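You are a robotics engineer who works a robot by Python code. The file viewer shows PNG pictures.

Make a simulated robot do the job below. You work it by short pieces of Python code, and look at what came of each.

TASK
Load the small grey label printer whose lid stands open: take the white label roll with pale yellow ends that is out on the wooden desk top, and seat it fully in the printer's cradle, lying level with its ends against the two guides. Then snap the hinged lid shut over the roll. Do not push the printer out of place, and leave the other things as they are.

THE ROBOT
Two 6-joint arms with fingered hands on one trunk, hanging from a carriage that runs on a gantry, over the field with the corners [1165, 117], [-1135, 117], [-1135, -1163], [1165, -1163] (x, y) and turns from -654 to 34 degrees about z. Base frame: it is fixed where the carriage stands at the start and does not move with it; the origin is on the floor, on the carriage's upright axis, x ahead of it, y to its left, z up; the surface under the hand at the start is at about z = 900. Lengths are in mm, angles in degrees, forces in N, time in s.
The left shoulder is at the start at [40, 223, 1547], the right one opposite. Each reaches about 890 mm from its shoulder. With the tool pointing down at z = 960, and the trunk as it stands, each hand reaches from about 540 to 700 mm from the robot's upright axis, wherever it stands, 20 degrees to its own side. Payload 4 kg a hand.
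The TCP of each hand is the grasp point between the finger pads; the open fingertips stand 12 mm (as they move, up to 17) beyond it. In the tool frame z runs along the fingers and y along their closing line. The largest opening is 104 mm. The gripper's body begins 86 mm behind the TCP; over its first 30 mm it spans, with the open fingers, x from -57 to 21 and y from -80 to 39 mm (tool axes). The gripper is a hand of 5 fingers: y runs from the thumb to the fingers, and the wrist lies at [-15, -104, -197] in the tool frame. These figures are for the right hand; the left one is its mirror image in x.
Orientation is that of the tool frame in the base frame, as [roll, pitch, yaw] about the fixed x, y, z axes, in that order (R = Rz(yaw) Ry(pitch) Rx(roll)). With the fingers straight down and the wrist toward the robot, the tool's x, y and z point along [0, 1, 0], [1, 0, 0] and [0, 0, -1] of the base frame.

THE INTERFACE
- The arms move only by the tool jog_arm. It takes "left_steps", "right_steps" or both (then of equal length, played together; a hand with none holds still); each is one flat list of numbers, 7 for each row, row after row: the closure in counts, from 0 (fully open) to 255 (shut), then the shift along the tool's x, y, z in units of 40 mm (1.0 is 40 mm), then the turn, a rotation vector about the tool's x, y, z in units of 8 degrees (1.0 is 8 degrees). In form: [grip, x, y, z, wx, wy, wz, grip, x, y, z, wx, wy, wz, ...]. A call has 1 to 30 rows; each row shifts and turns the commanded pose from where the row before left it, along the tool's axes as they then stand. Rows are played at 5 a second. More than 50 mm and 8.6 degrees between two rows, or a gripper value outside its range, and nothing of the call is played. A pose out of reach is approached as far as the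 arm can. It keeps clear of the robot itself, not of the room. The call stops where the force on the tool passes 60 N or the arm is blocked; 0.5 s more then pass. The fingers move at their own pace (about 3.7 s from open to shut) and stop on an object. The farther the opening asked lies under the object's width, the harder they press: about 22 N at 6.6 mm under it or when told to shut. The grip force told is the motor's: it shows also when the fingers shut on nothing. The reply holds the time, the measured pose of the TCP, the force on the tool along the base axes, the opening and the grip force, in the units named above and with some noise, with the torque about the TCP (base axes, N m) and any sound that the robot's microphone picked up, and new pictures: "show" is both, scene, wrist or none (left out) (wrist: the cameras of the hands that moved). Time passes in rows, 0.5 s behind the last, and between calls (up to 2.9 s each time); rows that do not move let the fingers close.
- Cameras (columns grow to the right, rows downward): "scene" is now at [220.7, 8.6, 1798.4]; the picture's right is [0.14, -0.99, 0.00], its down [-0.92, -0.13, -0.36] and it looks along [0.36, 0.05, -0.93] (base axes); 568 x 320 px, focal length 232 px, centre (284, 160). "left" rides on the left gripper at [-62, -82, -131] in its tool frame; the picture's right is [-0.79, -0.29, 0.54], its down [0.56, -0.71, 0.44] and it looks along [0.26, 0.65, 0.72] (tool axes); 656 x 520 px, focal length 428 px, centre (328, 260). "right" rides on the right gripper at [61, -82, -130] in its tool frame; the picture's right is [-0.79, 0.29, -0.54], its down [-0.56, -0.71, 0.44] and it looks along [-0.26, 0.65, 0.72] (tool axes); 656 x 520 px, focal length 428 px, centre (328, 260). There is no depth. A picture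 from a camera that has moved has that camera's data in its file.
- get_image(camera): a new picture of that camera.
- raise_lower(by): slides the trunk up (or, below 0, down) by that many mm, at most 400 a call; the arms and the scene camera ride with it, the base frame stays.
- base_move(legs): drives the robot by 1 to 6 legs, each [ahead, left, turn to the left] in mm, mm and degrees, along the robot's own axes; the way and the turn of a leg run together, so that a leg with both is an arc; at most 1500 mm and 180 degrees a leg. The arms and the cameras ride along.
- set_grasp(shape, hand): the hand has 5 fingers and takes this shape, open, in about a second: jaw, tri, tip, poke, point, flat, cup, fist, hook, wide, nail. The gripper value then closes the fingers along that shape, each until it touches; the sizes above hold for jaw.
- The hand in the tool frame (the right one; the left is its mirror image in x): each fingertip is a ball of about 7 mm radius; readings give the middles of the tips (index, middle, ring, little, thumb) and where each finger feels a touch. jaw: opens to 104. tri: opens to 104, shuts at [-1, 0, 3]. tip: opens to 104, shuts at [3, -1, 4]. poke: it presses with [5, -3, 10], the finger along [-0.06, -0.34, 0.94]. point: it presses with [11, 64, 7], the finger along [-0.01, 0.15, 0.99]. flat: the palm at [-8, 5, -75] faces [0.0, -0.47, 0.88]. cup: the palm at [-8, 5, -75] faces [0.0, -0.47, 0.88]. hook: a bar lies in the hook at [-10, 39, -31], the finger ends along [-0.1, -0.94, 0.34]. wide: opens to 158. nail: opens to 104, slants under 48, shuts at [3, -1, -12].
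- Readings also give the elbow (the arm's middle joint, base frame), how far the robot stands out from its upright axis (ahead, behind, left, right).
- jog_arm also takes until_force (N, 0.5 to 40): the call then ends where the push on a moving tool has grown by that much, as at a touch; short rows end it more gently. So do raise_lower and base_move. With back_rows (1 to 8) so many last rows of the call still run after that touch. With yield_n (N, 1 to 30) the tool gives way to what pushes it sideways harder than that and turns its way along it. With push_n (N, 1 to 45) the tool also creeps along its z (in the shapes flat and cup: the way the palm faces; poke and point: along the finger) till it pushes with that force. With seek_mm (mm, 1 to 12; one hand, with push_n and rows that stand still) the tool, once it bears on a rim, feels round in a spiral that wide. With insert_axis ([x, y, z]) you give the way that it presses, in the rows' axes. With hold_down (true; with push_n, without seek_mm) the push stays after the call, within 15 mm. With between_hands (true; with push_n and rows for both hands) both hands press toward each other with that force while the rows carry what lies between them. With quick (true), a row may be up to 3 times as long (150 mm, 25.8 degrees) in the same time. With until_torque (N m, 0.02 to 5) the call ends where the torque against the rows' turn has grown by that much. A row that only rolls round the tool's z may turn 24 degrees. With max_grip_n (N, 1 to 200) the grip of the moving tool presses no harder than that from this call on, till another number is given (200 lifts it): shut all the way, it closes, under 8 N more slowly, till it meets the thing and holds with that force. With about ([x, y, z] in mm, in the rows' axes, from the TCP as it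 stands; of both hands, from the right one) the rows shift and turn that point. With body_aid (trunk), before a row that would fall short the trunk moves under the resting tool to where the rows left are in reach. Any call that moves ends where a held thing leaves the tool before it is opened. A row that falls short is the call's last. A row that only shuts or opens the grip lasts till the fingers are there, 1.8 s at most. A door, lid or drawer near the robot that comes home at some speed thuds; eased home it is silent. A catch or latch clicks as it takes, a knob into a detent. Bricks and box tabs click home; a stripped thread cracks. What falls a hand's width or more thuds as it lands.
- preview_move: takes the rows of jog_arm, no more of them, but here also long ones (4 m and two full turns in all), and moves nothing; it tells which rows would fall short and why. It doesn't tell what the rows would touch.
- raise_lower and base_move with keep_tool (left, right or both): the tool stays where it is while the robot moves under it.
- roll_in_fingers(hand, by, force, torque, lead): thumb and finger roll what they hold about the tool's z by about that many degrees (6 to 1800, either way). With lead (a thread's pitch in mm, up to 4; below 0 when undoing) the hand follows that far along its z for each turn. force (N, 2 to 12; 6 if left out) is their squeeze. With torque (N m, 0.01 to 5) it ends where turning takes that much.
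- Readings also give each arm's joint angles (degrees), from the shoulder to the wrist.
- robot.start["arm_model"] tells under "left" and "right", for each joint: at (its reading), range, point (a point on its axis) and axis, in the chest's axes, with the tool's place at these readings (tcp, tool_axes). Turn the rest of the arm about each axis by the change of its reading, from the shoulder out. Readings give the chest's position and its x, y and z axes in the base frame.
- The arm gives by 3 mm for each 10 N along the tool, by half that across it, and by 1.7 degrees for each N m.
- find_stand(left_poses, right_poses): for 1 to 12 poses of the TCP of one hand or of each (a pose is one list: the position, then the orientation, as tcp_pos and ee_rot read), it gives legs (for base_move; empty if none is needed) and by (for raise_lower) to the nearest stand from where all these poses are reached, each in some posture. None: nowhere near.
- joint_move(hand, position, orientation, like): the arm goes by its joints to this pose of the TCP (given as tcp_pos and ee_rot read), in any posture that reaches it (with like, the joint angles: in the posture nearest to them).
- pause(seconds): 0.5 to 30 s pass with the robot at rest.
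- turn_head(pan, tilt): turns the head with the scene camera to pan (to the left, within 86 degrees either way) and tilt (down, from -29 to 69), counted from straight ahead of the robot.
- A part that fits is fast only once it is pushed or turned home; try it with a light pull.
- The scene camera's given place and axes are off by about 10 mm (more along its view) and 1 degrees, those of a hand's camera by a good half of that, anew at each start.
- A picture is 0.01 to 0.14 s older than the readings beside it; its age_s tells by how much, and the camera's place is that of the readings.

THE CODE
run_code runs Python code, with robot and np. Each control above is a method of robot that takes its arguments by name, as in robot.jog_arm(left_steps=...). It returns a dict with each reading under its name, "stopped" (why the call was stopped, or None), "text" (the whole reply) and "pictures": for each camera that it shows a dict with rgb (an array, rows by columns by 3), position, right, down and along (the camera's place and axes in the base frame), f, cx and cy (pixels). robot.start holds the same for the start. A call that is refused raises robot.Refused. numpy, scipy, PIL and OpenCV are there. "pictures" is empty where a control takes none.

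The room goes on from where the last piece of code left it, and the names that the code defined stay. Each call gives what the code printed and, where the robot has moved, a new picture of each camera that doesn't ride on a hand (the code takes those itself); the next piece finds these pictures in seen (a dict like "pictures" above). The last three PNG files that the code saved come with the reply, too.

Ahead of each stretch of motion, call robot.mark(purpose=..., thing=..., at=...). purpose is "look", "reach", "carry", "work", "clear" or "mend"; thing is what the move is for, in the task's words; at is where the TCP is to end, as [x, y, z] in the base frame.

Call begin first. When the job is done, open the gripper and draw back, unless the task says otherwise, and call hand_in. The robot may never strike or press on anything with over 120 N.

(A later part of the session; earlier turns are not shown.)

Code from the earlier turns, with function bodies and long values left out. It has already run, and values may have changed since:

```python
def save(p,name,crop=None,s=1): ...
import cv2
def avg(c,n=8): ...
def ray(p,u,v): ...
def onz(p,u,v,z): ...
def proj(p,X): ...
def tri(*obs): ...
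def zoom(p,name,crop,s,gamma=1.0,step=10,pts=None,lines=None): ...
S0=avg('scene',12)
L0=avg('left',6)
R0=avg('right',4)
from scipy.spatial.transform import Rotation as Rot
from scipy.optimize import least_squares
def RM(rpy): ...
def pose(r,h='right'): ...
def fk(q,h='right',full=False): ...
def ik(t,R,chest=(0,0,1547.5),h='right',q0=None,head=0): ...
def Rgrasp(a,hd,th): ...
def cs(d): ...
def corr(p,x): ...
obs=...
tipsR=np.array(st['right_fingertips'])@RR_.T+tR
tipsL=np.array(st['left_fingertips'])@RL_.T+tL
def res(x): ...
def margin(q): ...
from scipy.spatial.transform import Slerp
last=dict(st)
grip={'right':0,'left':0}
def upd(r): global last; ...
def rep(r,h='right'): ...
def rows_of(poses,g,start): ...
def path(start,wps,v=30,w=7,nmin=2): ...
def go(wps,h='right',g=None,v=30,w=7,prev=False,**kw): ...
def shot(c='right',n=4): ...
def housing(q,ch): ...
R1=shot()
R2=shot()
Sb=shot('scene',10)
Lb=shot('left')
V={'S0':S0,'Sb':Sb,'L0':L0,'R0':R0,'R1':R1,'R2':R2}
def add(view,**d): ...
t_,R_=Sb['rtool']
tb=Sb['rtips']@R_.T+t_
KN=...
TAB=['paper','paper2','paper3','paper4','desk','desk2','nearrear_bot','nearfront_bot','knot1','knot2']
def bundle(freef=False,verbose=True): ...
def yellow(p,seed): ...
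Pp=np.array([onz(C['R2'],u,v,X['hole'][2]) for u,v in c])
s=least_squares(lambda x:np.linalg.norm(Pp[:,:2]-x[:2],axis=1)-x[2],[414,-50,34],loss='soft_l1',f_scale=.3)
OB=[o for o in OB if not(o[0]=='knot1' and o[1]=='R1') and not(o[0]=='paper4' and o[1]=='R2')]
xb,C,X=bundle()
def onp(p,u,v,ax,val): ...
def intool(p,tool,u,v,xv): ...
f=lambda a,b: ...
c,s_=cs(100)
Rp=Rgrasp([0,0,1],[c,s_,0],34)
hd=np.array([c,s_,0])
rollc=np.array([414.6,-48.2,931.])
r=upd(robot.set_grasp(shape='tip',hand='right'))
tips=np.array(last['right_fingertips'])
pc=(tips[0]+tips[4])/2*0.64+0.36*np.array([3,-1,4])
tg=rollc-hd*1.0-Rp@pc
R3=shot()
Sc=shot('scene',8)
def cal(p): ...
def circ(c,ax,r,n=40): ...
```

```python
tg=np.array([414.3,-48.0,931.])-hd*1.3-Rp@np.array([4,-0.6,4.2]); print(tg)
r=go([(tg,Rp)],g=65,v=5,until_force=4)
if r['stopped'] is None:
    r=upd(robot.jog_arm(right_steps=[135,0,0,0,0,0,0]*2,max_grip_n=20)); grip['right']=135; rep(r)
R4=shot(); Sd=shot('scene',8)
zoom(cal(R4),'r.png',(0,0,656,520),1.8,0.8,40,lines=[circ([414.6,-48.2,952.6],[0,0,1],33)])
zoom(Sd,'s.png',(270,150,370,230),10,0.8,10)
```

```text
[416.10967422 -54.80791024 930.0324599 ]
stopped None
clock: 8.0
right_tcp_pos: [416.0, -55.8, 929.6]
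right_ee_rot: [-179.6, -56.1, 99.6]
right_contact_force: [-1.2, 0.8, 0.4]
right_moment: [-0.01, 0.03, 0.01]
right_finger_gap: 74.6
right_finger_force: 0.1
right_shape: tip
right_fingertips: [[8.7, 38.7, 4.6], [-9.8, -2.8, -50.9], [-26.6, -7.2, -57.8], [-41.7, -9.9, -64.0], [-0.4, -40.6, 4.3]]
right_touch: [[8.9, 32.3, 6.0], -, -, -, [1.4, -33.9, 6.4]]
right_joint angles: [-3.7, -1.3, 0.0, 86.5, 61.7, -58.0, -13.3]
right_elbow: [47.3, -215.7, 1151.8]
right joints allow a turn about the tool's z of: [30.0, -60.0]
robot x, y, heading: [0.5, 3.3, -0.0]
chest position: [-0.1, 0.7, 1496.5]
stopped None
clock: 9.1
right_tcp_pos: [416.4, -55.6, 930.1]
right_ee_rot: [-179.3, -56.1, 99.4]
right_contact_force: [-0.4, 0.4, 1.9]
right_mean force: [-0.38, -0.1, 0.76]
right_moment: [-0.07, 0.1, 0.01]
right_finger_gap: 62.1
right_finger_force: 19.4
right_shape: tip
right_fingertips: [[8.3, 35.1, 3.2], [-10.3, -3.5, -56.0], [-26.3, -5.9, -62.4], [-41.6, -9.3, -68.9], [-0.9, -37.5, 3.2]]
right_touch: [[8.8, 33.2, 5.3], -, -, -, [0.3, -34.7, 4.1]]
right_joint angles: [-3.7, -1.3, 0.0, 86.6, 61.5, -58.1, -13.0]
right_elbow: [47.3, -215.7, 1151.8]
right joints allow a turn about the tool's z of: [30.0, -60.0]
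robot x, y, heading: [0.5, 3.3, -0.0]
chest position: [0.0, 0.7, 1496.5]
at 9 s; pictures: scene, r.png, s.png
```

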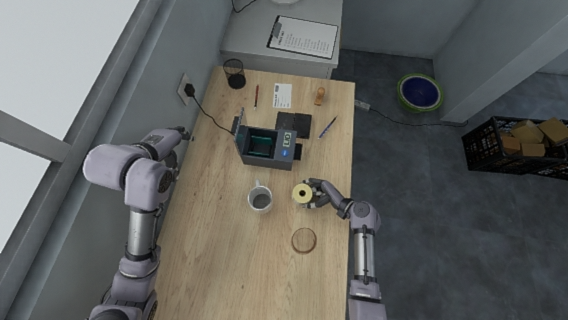

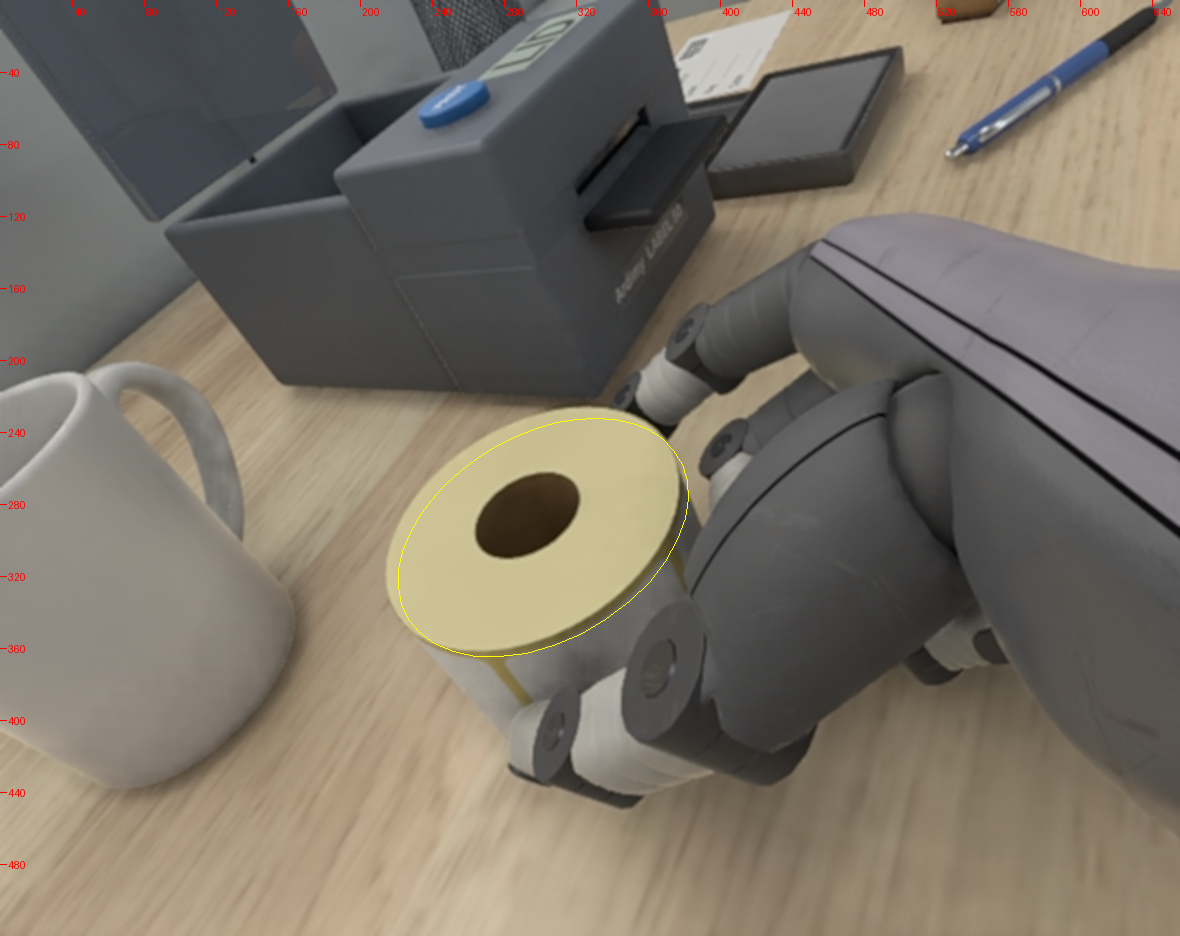

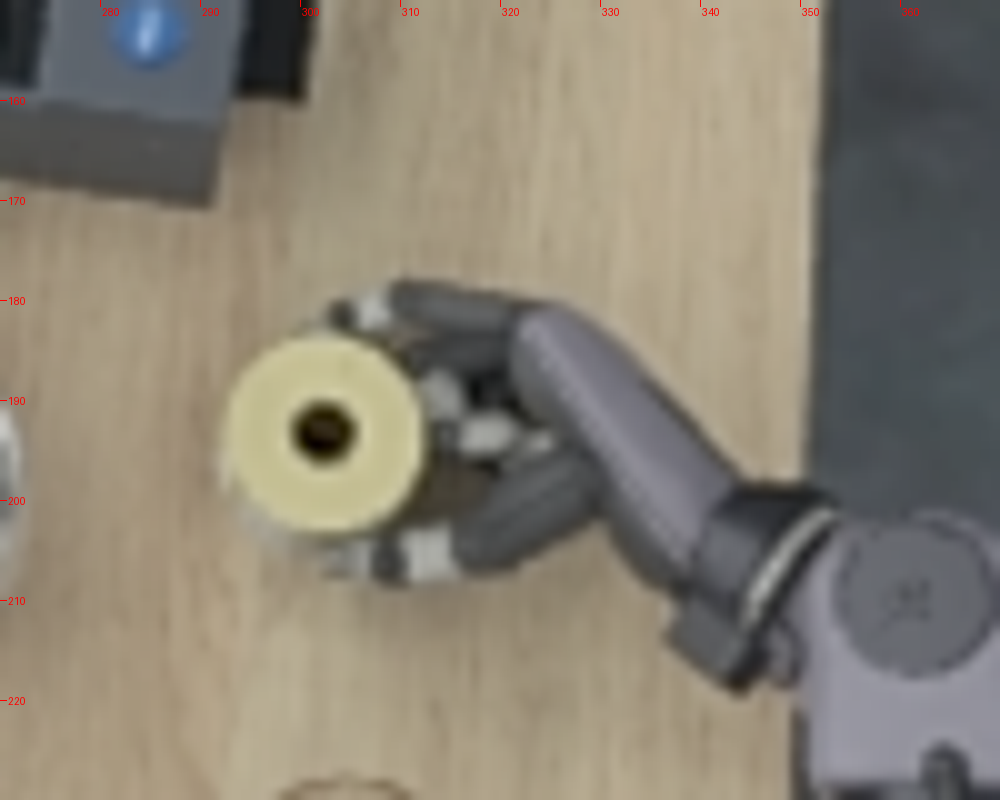

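```python
from scipy.ndimage import map_coordinates
def edgefit(p,c0,ax0,r0,rh=11.3,fix=None,it=4,wid=8):
    a=np.asarray(p['rgb'],float); ch_=a[...,1]*1.6-a[...,2]*1.0-0.0*a[...,0]
    c=np.array(c0,float); ax=np.array(ax0,float)
    for k in range(it):
        pts=[];rs=[]
        for j,(rr,sg) in enumerate(((r0,-1),(rh,1))):
            q=proj(p,np.array(circ(c,ax,rr,73)))[:-1]; tn=np.roll(q,-1,0)-np.roll(q,1,0); nn=np.stack([tn[:,1],-tn[:,0]],1); nn/=np.linalg.norm(nn,axis=1)[:,None]
            if ((q-q.mean(0))*nn).sum()<0: nn=-nn
            ss=np.arange(-wid,wid+.01,.25) if k<2 else np.arange(-2.5,2.51,.25)
            for qq,n_ in zip(q,nn):
                L=qq+ss[:,None]*n_; v=map_coordinates(ch_,[L[:,1]-.5,L[:,0]-.5],order=3,prefilter=False); g=np.gradient(v)*sg; i=g.argmax()
                if g[i]>1.5: pts.append(L[i]); rs.append(j)
        D=np.array([ray(p,*u) for u in pts]); rs=np.array(rs)
        u=np.cross(ax,[.01,1,.02]);u/=np.linalg.norm(u);w=np.cross(ax,u)
        def f(x):
            n=ax+x[3]*u+x[4]*w; n/=np.linalg.norm(n); Q=p['position']+D*(((x[:3]-p['position'])@n)/(D@n))[:,None]
            return np.linalg.norm(Q-x[:3],axis=1)-np.where(rs==0,r0,x[5])
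        s=least_squares(f,np.r_[c,0,0,rh],loss='cauchy',f_scale=.15); c=s.x[:3]; ax=ax+s.x[3]*u+s.x[4]*w; ax/=np.linalg.norm(ax); rh=s.x[5]
    print('fit',c.round(1),ax.round(3),round(rh,2),len(pts),np.median(np.abs(s.fun)).round(2))
    return c,ax
for p in (R1,R2,R3): edgefit(cal(p),[414.6,-48.2,952.6],[0,0,1],33.5)
c4,a4=edgefit(cal(R4),[414.6,-45.2,952.6],[0,0,1],33.5)
t,R=R4['tool']; aT=R.T@a4; cT=R.T@(c4-a4*25.5-t); print('in tool',cT,aT)
def Rplace(aT,ph):
    yT=np.array([0,1.,0]); yT-=aT*(aT@yT); yT/=np.linalg.norm(yT); c,s_=cs(ph)
    A=np.stack([aT,yT,np.cross(aT,yT)],1); a=np.array([-1.,0,0]); y=np.array([0,c,s_]); return np.stack([a,y,np.cross(a,y)],1)@A.T
Rq=Rplace(aT,6); print(Rq.round(2))
sl=Slerp([0,1],Rot.from_matrix([R,Rq]))
wps=[]
for cc,u in (((420,-48,1000),.15),((485,15,1062),.62),((567,120,1048),1)):
    Ri=sl(u).as_matrix(); wps.append((np.array(cc)-Ri@cT,Ri))
q=last['right_joint angles']
for tt,Ri in path((t,R),wps,30,7):
    q,e=ik(tt,Ri,np.array([0,0,1496.5]),q0=q)
    print('roll',(tt+Ri@cT).round(),'cam',(tt+Ri@[61,-92,-135]).round(),'lit',(tt+Ri@[-50,22,-40]).round(),q,e)
r=go(wps,g=135,prev=True)
```

```text
fit [414.4 -48.3 953.7] [-0.007  0.003  1.   ] 11.91 129 0.02
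fit [414.3 -49.5 953.6] [-0.006 -0.001  1.   ] 11.93 144 0.04
fit [413.7 -48.8 954.5] [-0.006 -0.001  1.   ] 12.05 144 0.02
fit [414.8 -46.3 954.8] [-0.016 -0.003  1.   ] 12.04 144 0.02
in tool [4.65001757 0.48740501 8.27970618] [ 0.82947781 -0.02271019 -0.55807779]
[[-0.83  0.02  0.56]
 [ 0.08  0.99  0.07]
 [-0.55  0.1  -0.83]]
roll [416. -47. 944.] cam [ 339. -147. 1071.] lit [ 451. -112.  928.] [ -4.  -2.   0.  91.  59. -60. -13.] 0.0
roll [417. -48. 975.] cam [ 336. -145. 1102.] lit [ 457. -111.  966.] [ -5.  -3.   0.  98.  55. -64. -13.] 0.0
roll [420. -48. 998.] cam [ 335. -143. 1125.] lit [ 464. -110.  996.] [ -5.  -4.   0. 103.  52. -68. -14.] 0.0
roll [ 423.  -47. 1012.] cam [ 334. -140. 1137.] lit [ 471. -106. 1017.] [ -4.  -5.   0. 106.  49. -71. -18.] 0.0
roll [ 429.  -43. 1024.] cam [ 335. -134. 1147.] lit [ 479.  -99. 1036.] [ -3.  -7.   0. 107.  46. -74. -23.] 0.0
roll [ 436.  -37. 1035.] cam [ 338. -125. 1156.] lit [ 488.  -88. 1054.] [ -2. -10.   0. 109.  42. -76. -28.] 0.0
roll [ 444.  -28. 1044.] cam [ 342. -116. 1163.] lit [ 498.  -75. 1071.] [ -0. -13.   0. 109.  39. -79. -33.] 0.0
roll [ 454.  -18. 1052.] cam [ 347. -105. 1168.] lit [ 507.  -61. 1086.] [  2. -16.   0. 109.  35. -81. -39.] 0.0
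roll [ 464.   -8. 1058.] cam [ 354.  -94. 1170.] lit [ 517.  -44. 1098.] [  3. -19.   0. 108.  31. -82. -46.] 0.0
roll [ 474.    3. 1061.] cam [ 360.  -83. 1170.] lit [ 526.  -28. 1107.] [  5. -22.   0. 106.  27. -82. -52.] 0.0
roll [ 485.   14. 1062.] cam [ 367.  -72. 1167.] lit [ 534.  -11. 1114.] [  7. -23.   0. 104.  26. -82. -59.] 7.6
roll [ 495.   26. 1062.] cam [ 375.  -61. 1163.] lit [ 542.    7. 1119.] [  9. -23.   0. 101.  26. -81. -65.] 17.9
roll [ 507.   40. 1061.] cam [ 384.  -48. 1158.] lit [ 550.   27. 1122.] [ 11. -23.   0.  97.  27. -79. -71.] 29.1
roll [ 519.   56. 1060.] cam [ 394.  -34. 1152.] lit [ 558.   49. 1125.] [ 14. -23.   0.  93.  27. -78. -78.] 40.6
roll [ 532.   73. 1058.] cam [ 406.  -19. 1146.] lit [ 566.   72. 1126.] [ 16. -23.   0.  88.  28. -75. -85.] 52.2
roll [ 546.   91. 1055.] cam [ 418.   -3. 1138.] lit [ 574.   97. 1125.] [ 19. -23.   0.  82.  29. -72. -92.] 63.3
roll [ 560.  111. 1050.] cam [ 432.   14. 1130.] lit [ 582.  122. 1122.] [ 23. -23.   0.  74.  30. -68. -99.] 73.7
roll [ 567.  120. 1048.] cam [ 438.   22. 1126.] lit [ 586.  134. 1120.] [  25.  -23.    0.   71.   31.  -66. -103.] 78.0
18 right hand would fall short: row 7, 8, 9, 10, 11, 12, 13, 14, 15, 16, 17, 18 (row 7: the arm would meet the robot's body; short by 7.0 mm and 3.0 degrees; the last pose is in reach with the trunk moved by -550.0 mm; with body_aid the robot looks for a place from which the rows are in reach)
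right fingertips at the last pose, as now bent (base frame): [[560.0, 157.0, 1054.0], [541.0, 112.0, 1110.0], [551.0, 107.0, 1125.0], [561.0, 103.0, 1137.0], [566.0, 82.0, 1053.0]]
at 9 s; pictures: scene
```

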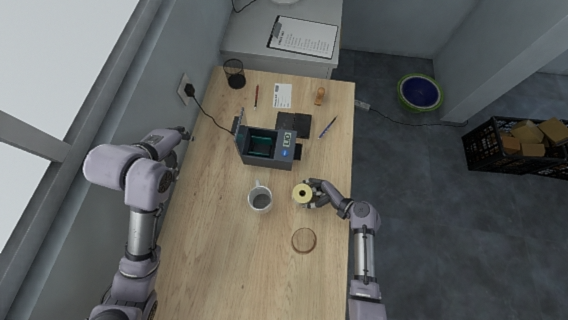

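```python
print('outlet',tri((C['L0'],321/1.5,76/1.5),(C['S0'],421/2.2,247/2.2)),tri((C['L0'],275/1.5,6/1.5),(C['S0'],419/2.2,182/2.2)))
tl,Rl=pose(last,'left'); print(tl,last['left_joint angles'])
def eul(R): return Rot.from_matrix(R).as_euler('xyz',degrees=True)
PP=[list(np.r_[np.array(cc)-Rq@cT,eul(Rq)].round(1)) for cc in ((567,120,1048),(567,127,945))]
print(robot.find_stand(right_poses=[[float(v) for v in p] for p in PP])['text'])
for bx,by,hd_ in [(0,100,0),(0,80,8),(0,60,10),(0,60,15),(0,30,15),(0,0,20),(30,60,15),(30,30,20),(-40,-130,25),(-60,-170,32)]:
    ch=np.array([bx,by,1496.5]); print((bx,by,hd_),'left',*ik(tl,Rl,ch,'left',head=hd_))
    for cc in ((567,120,1048),(567,127,945)):
        print('    ',*ik(np.array(cc)-Rq@cT,Rq,ch,q0=[20,-15,0,70,30,-60,-100],head=hd_))
```

```text
outlet (array([ 525.3,  283.8, 1259.7]), [array([-6.6,  1.6]), array([1. , 0.4])]) (array([ 613.6,  302.2, 1262.4]), [array([-20.3,   4.1]), array([4.1, 1.6])])
[ 422.4  306.4 1139.9] [-2.8, 13.3, 0.0, 132.6, 10.2, -92.0, 9.0]
legs: [[75.0, 114.0, 0.0]]
by: 0.0
(0, 100, 0) left [  1. -22.   0. 130. -17. -92. -14.] 0.0
     [ 16. -23.   0.  88.  22. -73. -99.] 16.3
     [  16.  -21.    0.   71.   25.  -57. -107.] 0.0
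(0, 80, 8) left [  6. -23.   0. 124. -14. -93. -19.] 10.6
     [ 12. -22.   0.  96.  18. -71. -93.] 0.0
     [  12.  -17.    0.   78.   25.  -55. -101.] 0.0
(0, 60, 10) left [  7. -23.   0. 123. -14. -93. -20.] 2.5
     [ 12. -22.   0.  96.  16. -70. -92.] 0.0
     [ 12. -18.   0.  78.  24. -53. -99.] 0.0
(0, 60, 15) left [ 10. -23.   0. 119. -10. -93. -22.] 22.6
     [ 10. -17.   0. 100.  18. -69. -87.] 0.0
     [  9. -14.   0.  83.  25. -53. -95.] 0.0
(0, 30, 15) left [ 10. -23.   0. 119. -11. -93. -22.] 0.0
     [ 11. -21.   0.  97.  14. -67. -88.] 0.0
     [ 11. -17.   0.  79.  22. -50. -95.] 0.0
(0, 0, 20) left [ 14. -22.   0. 114.  -8. -93. -25.] 0.0
     [ 10. -20.   0.  98.  12. -65. -84.] 0.0
     [ 10. -16.   0.  80.  19. -48. -90.] 0.0
(30, 60, 15) left [  6. -23.   0. 124.  -9. -95. -24.] 24.9
     [  5. -21.   0. 106.  16. -71. -89.] 0.0
     [  4. -16.   0.  88.  23. -54. -96.] 0.0
(30, 30, 20) left [  9. -23.   0. 120.  -7. -96. -26.] 20.4
     [  4. -20.   0. 106.  13. -68. -85.] 0.0
     [  3. -16.   0.  89.  21. -51. -91.] 0.0
(-40, -130, 25) left [ 29.  -4.   0.  94.  11. -89. -21.] 0.0
     [ 24. -23.   0.  74.   4. -51. -74.] 2.6
     [ 28. -19.   0.  51.  11. -31. -79.] 0.0
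(-60, -170, 32) left [ 39.  -8.   0.  76.  10. -82. -27.] 0.0
     [ 28. -18.   0.  70.   3. -48. -67.] 0.0
     [ 33. -15.   0.  44.   9. -27. -71.] 0.0
at 9 s; pictures: scene
```

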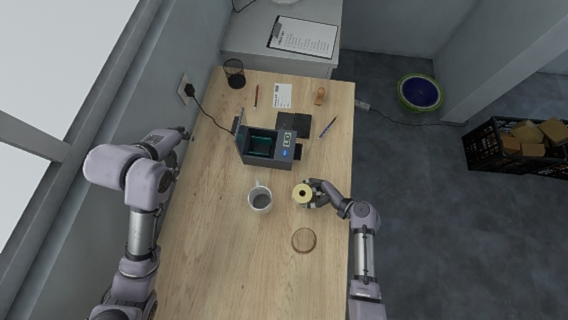

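```python
def eq(ps,bx,by,hd_,dz=0):
    Rh=Rot.from_euler('z',hd_,degrees=True).as_matrix()
    return [(Rh.T@(np.array(a)-[bx,by,dz]),Rh.T@b) for a,b in ps]
hov=(np.array([567,120,1048])-Rq@cT,Rq); seat=(np.array([567,127,943])-Rq@cT,Rq)
hov2=(hov[0]+[-5,20,10],Rq); seat2=(seat[0]+[10,10,-8],Rq)
for stand in [(-60,-130,30),(-80,-130,30),(-60,-140,33),(-80,-150,33),(-100,-150,33),(-100,-170,33),(-100,-100,26),(-110,-120,28)]:
    bx,by,hd_=stand; ch=np.array([bx,by,1496.5])
    print(stand,'left',*ik(tl,Rl,ch,'left',head=hd_))
    for p in (wps[0],hov,seat): print('    ',*ik(*p,ch,q0=[20,-15,0,70,30,-60,-70],head=hd_))
    rr=robot.preview_move(right_steps=rows_of(eq([wps[0],wps[1],hov,seat,seat2,hov2],*stand),135,pose(last))); print('   R:',rr['text'].split('\n')[0][:170])
    rr=robot.preview_move(left_steps=rows_of([eq([(tl,Rl)],bx*u,by*u,hd_*u)[0] for u in (.25,.5,.75,1)],0,(tl,Rl))); print('   L:',rr['text'].split('\n')[0][:170])
```

```text
(-60, -130, 30) left [ 35. -11.   0.  83.   6. -85. -25.] 0.0
     [-13.   6.   0. 108.  43. -42.  10.] 0.0
     [ 25. -17.   0.  76.   6. -52. -70.] 0.0
     [ 28. -14.   0.  53.  13. -32. -76.] 0.0
   R: right hand would fall short: row 3, 4, 5, 6 (row 3: the arm would meet the robot's body; short by 94.0 mm and 29.0 degrees; another posture of the arm reaches the last po
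   L: every row is in reach
(-80, -130, 30) left [ 37. -12.   0.  78.   6. -82. -25.] 0.0
     [-10.   8.   0. 105.  44. -42.  10.] 0.0
     [ 28. -15.   0.  72.   8. -50. -70.] 0.0
     [ 32. -12.   0.  46.  17. -30. -78.] 0.0
   R: right hand would fall short: row 3, 4, 5, 6 (row 3: the arm would meet the robot's body; short by 66.0 mm and 21.0 degrees; another posture of the arm reaches the last po
   L: every row is in reach
(-60, -140, 33) left [ 37. -13.   0.  78.   6. -83. -27.] 0.0
     [-15.   7.   0. 109.  41. -39.  13.] 0.0
     [ 24. -15.   0.  78.   6. -52. -67.] 0.0
     [ 27. -12.   0.  54.  12. -32. -73.] 0.0
   R: right hand would fall short: row 3, 4, 5, 6 (row 3: the arm would meet the robot's body; short by 69.0 mm and 22.0 degrees; another posture of the arm reaches the last po
   L: every row is in reach
(-80, -150, 33) left [ 41. -13.   0.  71.   7. -80. -27.] 0.0
     [-11.   7.   0. 106.  41. -40.  13.] 0.0
     [ 28. -13.   0.  71.   7. -49. -67.] 0.0
     [ 32. -11.   0.  45.  15. -28. -74.] 0.0
   R: right hand would fall short: row 6 (row 6: the arm would meet the robot's body; short by 10.0 mm and 0.0 degrees; another posture of the arm reaches the last pose; with b
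   L: every row is in reach
(-100, -150, 33) left [ 45. -13.   0.  65.   6. -76. -26.] 0.0
     [ -8.   9.   0. 103.  43. -40.  13.] 0.0
     [ 31. -11.   0.  67.   9. -48. -67.] 0.0
     [ 38. -10.   0.  38.  19. -26. -77.] 0.0
   R: every row is in reach
   L: every row is in reach
(-100, -170, 33) left [ 47. -11.   0.  61.   9. -75. -27.] 0.0
     [ -7.   6.   0. 102.  40. -41.  13.] 0.0
     [ 34. -13.   0.  62.   7. -45. -66.] 0.0
     [ 44. -11.   0.  26.  20. -20. -78.] 0.0
   R: right hand would fall short: row 5 (row 5: the arm is stretched; short by 10.0 mm and 0.0 degrees; another posture of the arm reaches the last pose; with body_aid the rob
   L: every row is in reach
(-100, -100, 26) left [ 36. -12.   0.  80.   3. -82. -21.] 0.0
     [ -6.  10.   0. 102.  50. -45.   6.] 0.0
     [ 30. -14.   0.  68.  12. -51. -74.] 0.0
     [ 36. -12.   0.  40.  23. -30. -85.] 0.0
   R: right hand would fall short: row 6 (row 6: the arm would meet the robot's body; short by 13.0 mm and 0.0 degrees; another posture of the arm reaches the last pose; with b
   L: every row is in reach
(-110, -120, 28) left [ 40. -12.   0.  73.   5. -79. -23.] 0.0
     [ -5.   9.   0. 100.  48. -44.   7.] 0.0
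     [ 33. -13.   0.  64.  12. -48. -72.] 0.0
     [ 41. -11.   0.  31.  26. -25. -86.] 0.0
   R: right hand would fall short: row 5 (row 5: the arm is stretched; short by 7.0 mm and 0.0 degrees; another posture of the arm reaches the last pose; with body_aid the robo
   L: every row is in reach
at 9 s; pictures: scene
```

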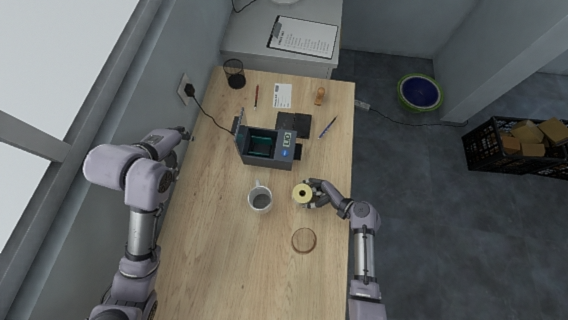

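```python
robot.mark(purpose='carry',thing='white label roll',at=[float(v) for v in seat[0].round()])
r=go([wps[0]],g=135,v=22)
if r['stopped'] is None and last['right_finger_gap']>58:
    r=upd(robot.base_move(legs=[[-139,-116,33]],keep_tool='both')); print(r['text'])
R5=shot(); L5=shot('left')
t,R=pose(last)
c5,a5=edgefit(cal(R5),t+R@(cT+25.5*aT),R@aT,33.5); print(R.T@(c5-25.5*a5-t),R.T@a5,cT,aT)
def box(x0,x1,y0,y1,z): return [[x0,y0,z],[x1,y0,z],[x1,y1,z],[x0,y1,z],[x0,y0,z]]
WF=[box(507.3,628,68,188,989),box(507.3,628,5.3,68,999.5),box(538.5,596.5,90,166,964),box(507.3,628,5.3,188,903)]
zoom(cal(R5),'r.png',(0,0,656,520),1.8,0.8,40,lines=WF+[circ(c5,a5,33.5)])
zoom(cal(L5),'l.png',(400,0,656,310),3,0.65,20,lines=WF)
```

```text
stopped None
clock: 10.6
right_tcp_pos: [419.7, -56.6, 1002.4]
right_ee_rot: [168.1, -43.8, 117.8]
right_contact_force: [-0.8, 0.4, -1.2]
right_moment: [0.01, -0.02, -0.02]
right_finger_gap: 61.4
right_finger_force: 20.7
right_shape: tip
right_fingertips: [[8.3, 35.1, 3.2], [-10.3, -1.4, -58.0], [-26.2, -4.2, -64.4], [-43.0, -7.3, -70.8], [-0.5, -38.2, 3.2]]
right_touch: [[9.5, 31.5, 5.0], -, -, -, [1.5, -33.9, 3.7]]
right_joint angles: [-5.6, -3.9, 0.0, 103.7, 51.2, -68.2, -15.3]
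right_elbow: [37.3, -199.9, 1153.2]
right joints allow a turn about the tool's z of: [20.0, -100.0]
robot x, y, heading: [0.5, 3.3, -0.0]
chest position: [-0.1, 0.7, 1496.4]
clock: 15.7
left_tcp_pos: [421.6, 303.2, 1139.0]
left_ee_rot: [-179.7, 0.1, 89.6]
left_contact_force: [0.1, 0.3, 0.3]
left_moment: [0.01, 0.02, 0.01]
left_finger_gap: 103.8
left_finger_force: 0.0
left_shape: jaw
left_fingertips: [[-10.7, 57.7, 2.7], [10.1, 58.7, 4.1], [30.7, 58.6, -0.3], [56.1, 55.2, -18.1], [-0.4, -58.5, 1.6]]
left_joint angles: [44.1, -13.3, 0.0, 65.1, 6.1, -76.6, -26.1]
left_elbow: [69.0, 130.6, 1279.9]
right_tcp_pos: [416.5, -59.6, 1002.9]
right_ee_rot: [167.9, -43.9, 117.5]
right_contact_force: [0.3, 0.0, -1.0]
right_moment: [0.0, -0.02, -0.01]
right_finger_gap: 61.4
right_finger_force: 19.8
right_shape: tip
right_fingertips: [[8.3, 35.1, 3.2], [-10.3, -1.4, -58.0], [-26.2, -4.2, -64.4], [-43.0, -7.3, -70.8], [-0.5, -38.2, 3.2]]
right_touch: [[9.1, 32.2, 5.3], -, -, -, [1.1, -34.3, 5.3]]
right_joint angles: [-9.2, 8.9, 0.0, 103.5, 42.7, -39.6, 12.7]
right_elbow: [59.3, -370.3, 1157.0]
trunk travel left (down, up): [-670.0, 130.0]
robot x, y, heading: [-103.5, -146.6, 32.5]
stands out: [770.0, 94.0, 290.0, 377.0]
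chest position: [-102.5, -147.9, 1497.0]
chest axes: [[0.8423, 0.5389, 0.0], [-0.5389, 0.8423, -0.0001], [0.0, 0.0001, 1.0]]
head pan, tilt: [8.1, 68.8]
fit [ 407.1  -46.4 1023.8] [-0.234  0.143  0.962] 12.01 144 0.01
[ 4.76101571 -0.69872846  9.66356875] [ 0.83579571 -0.02736178 -0.54835833] [4.65001757 0.48740501 8.27970618] [ 0.82947781 -0.02271019 -0.55807779]
at 16 s; pictures: scene, r.png, l.png
```

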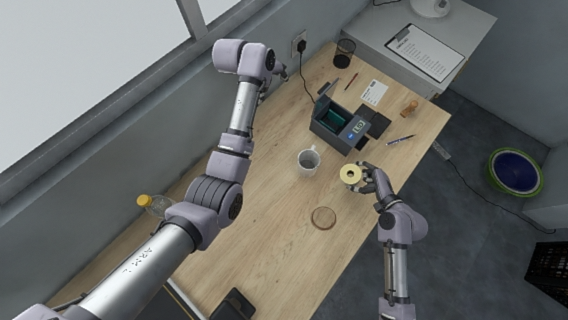

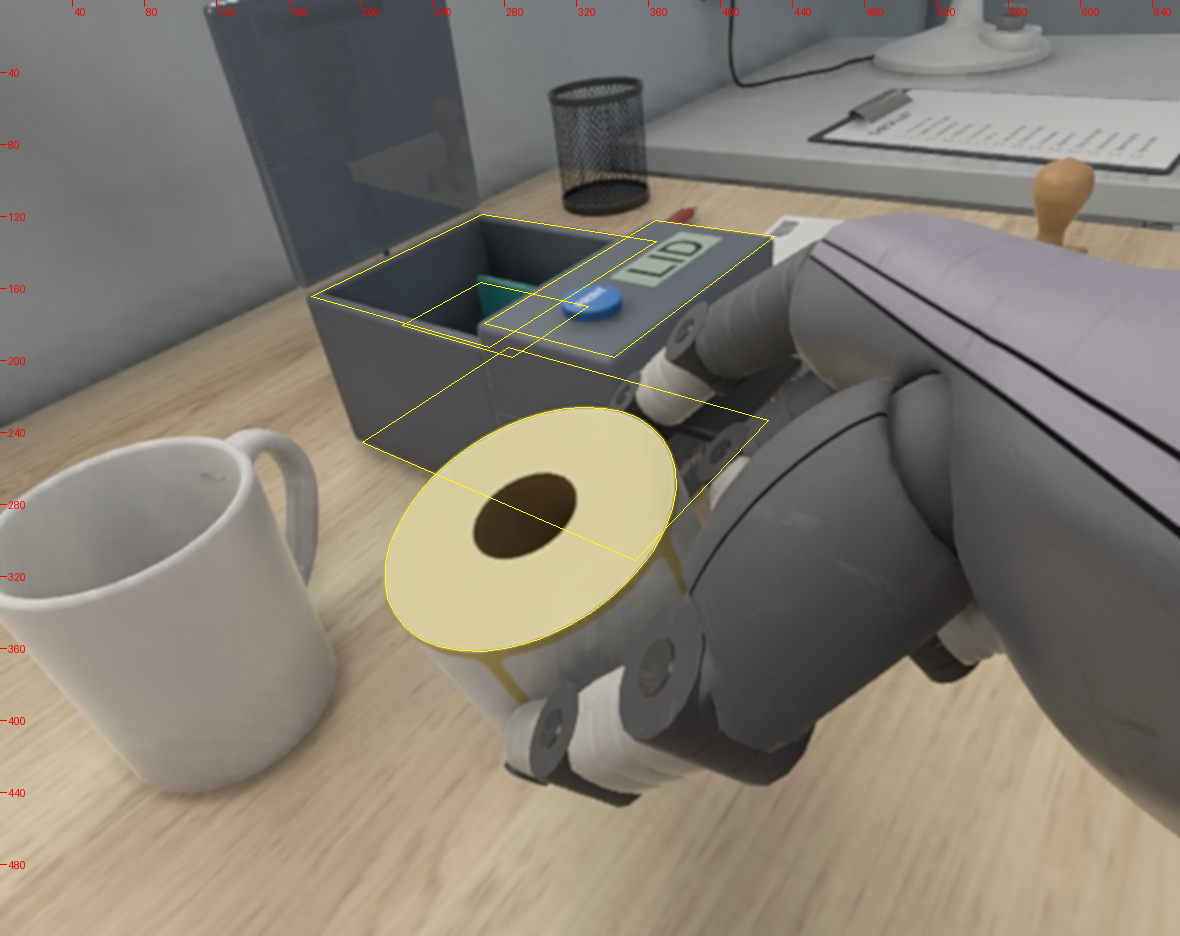

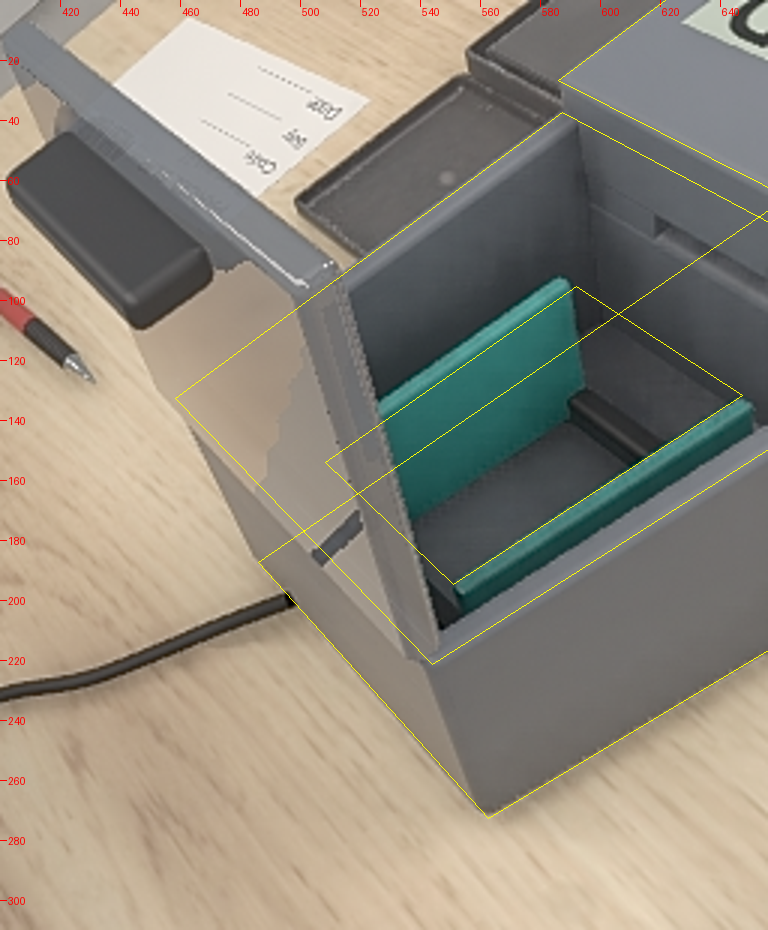

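```python
S5=shot('scene',8)
aT=R.T@a5; cT=R.T@(c5-25.5*a5-t); Rq=Rplace(aT,7)
sl=Slerp([0,1],Rot.from_matrix([R,Rq]))
w2=[]
for cc,u in (((480,15,1056),.55),((567.5,122,1042),1)):
    Ri=sl(u).as_matrix(); w2.append((np.array(cc)-Ri@cT,Ri))
for tt,Ri in path((t,R),w2,30,7): print('roll',(tt+Ri@cT).round(),'cam',(tt+Ri@[61,-92,-135]).round())
r=go(w2,g=135,prev=True)
if 'every row' in r['text']:
    go(w2,g=135)
    R6=shot(); L6=shot('left'); S6=shot('scene',8)
    t,R=pose(last)
    c6,a6=edgefit(cal(R6),t+R@(cT+25.5*aT),R@aT,33.5); print(R.T@(c6-25.5*a6-t),R.T@a6,cT,aT)
    zoom(cal(R6),'r.png',(0,0,656,520),2,0.7,40,lines=WF+[circ(c6,a6,33.5)])
    zoom(cal(L6),'l.png',(400,0,656,310),4,0.8,20,lines=WF+[circ(c6,a6,33.5),circ(c6-51*a6,a6,33.5)])
```

```text
roll [ 416.  -48. 1005.] cam [ 328. -141. 1132.]
roll [ 422.  -43. 1017.] cam [ 330. -134. 1142.]
roll [ 430.  -36. 1028.] cam [ 333. -125. 1151.]
roll [ 438.  -28. 1037.] cam [ 337. -116. 1158.]
roll [ 447.  -19. 1045.] cam [ 342. -106. 1163.]
roll [ 457.   -9. 1051.] cam [ 348.  -95. 1165.]
roll [ 467.    2. 1055.] cam [ 354.  -84. 1165.]
roll [ 478.   13. 1056.] cam [ 361.  -74. 1163.]
roll [ 489.   25. 1056.] cam [ 370.  -62. 1158.]
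roll [ 502.   39. 1055.] cam [ 379.  -49. 1153.]
roll [ 515.   55. 1054.] cam [ 391.  -34. 1148.]
roll [ 529.   73. 1052.] cam [ 403.  -19. 1141.]
roll [ 545.   92. 1049.] cam [ 417.   -2. 1134.]
roll [ 560.  113. 1044.] cam [ 432.   16. 1125.]
roll [ 568.  122. 1042.] cam [ 439.   24. 1121.]
15 every row is in reach
right fingertips at the last pose, as now bent (base frame): [[562.0, 159.0, 1048.0], [543.0, 114.0, 1106.0], [553.0, 110.0, 1120.0], [564.0, 105.0, 1133.0], [567.0, 83.0, 1045.0]]
stopped None
clock: 19.1
right_tcp_pos: [567.1, 120.9, 1052.3]
right_ee_rot: [171.8, 32.8, 173.9]
right_contact_force: [-0.1, 0.3, -1.7]
right_moment: [0.03, -0.01, 0.02]
right_finger_gap: 61.5
right_finger_force: 19.6
right_shape: tip
right_fingertips: [[8.3, 35.1, 3.2], [-10.3, -1.4, -58.0], [-26.2, -4.2, -64.4], [-43.0, -7.3, -70.8], [-1.2, -37.7, 3.7]]
right_touch: [[9.0, 32.3, 4.8], -, -, -, [-0.2, -33.9, 4.3]]
right_joint angles: [32.0, -11.1, 0.0, 64.4, 10.9, -46.3, -67.7]
right_elbow: [189.0, -148.0, 1228.1]
right joints allow a turn about the tool's z of: [20.0, -60.0]
robot x, y, heading: [-103.6, -146.6, 32.5]
chest position: [-102.8, -147.9, 1496.9]
fit [ 544.1  121.6 1043.7] [-1.    -0.002  0.023] 12.03 142 0.02
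[ 2.9217583  -0.27292572  9.09981525] [ 0.82265803 -0.02787265 -0.56785287] [ 4.76101571 -0.69872846  9.66356875] [ 0.83579571 -0.02736178 -0.54835833]
at 19 s; pictures: scene, r.png, l.png
```

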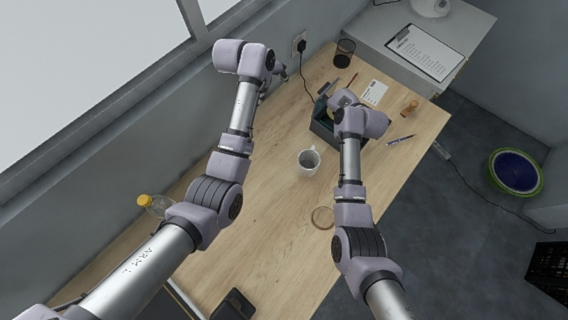

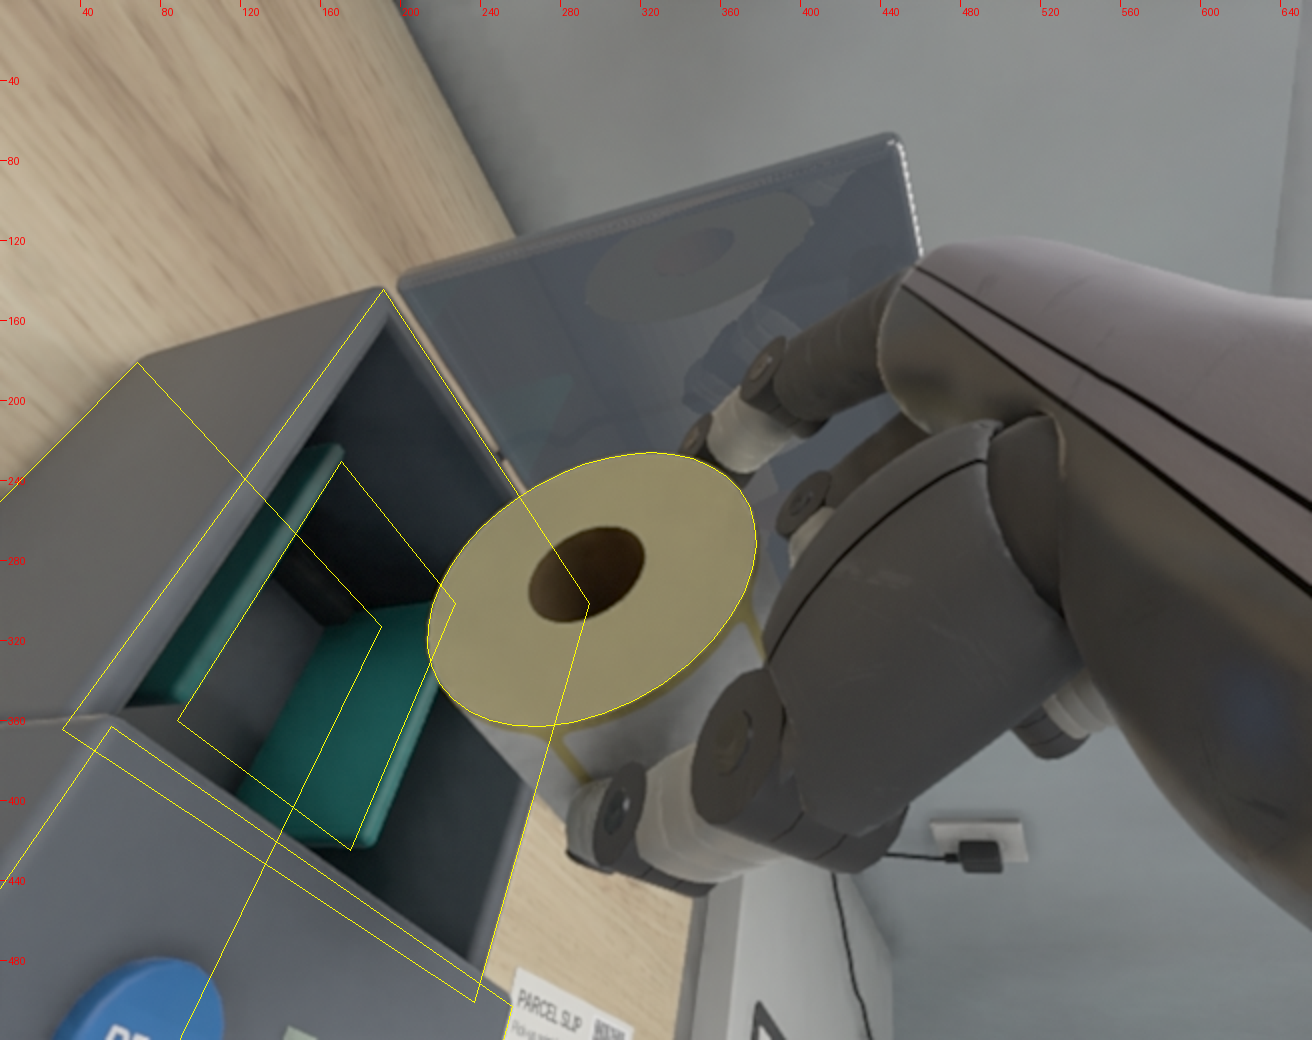

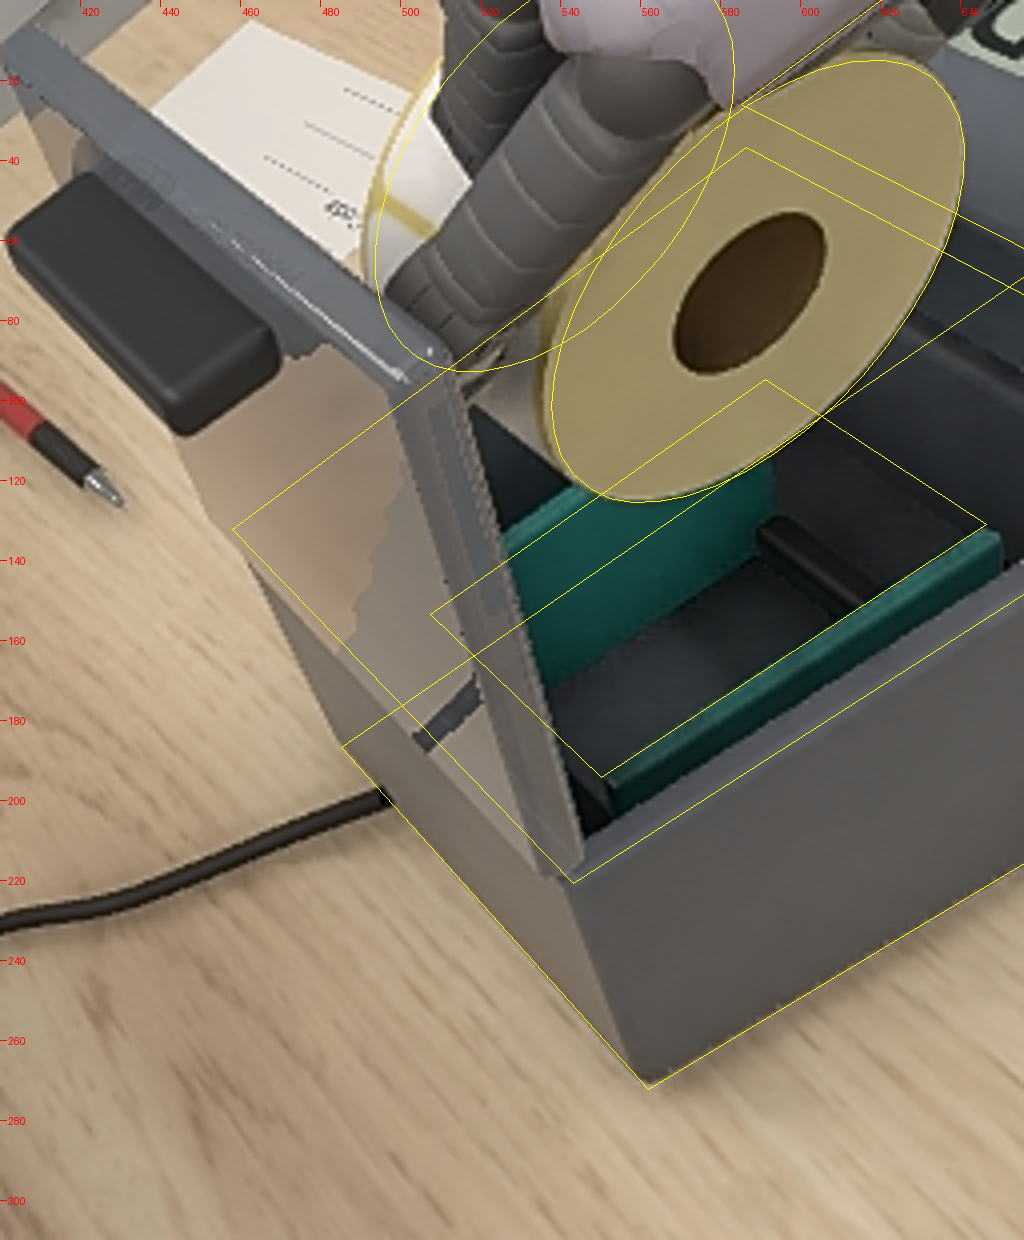

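```python
zoom(R6,'r.png',(20,130,280,500),3.5,0.55,20)
zoom(L5,'l.png',(500,70,656,230),7,0.6,10)
zoom(L6,'l2.png',(476,0,656,140),6,0.8,10)
```

```text
at 19 s; pictures: r.png, l.png, l2.png
```

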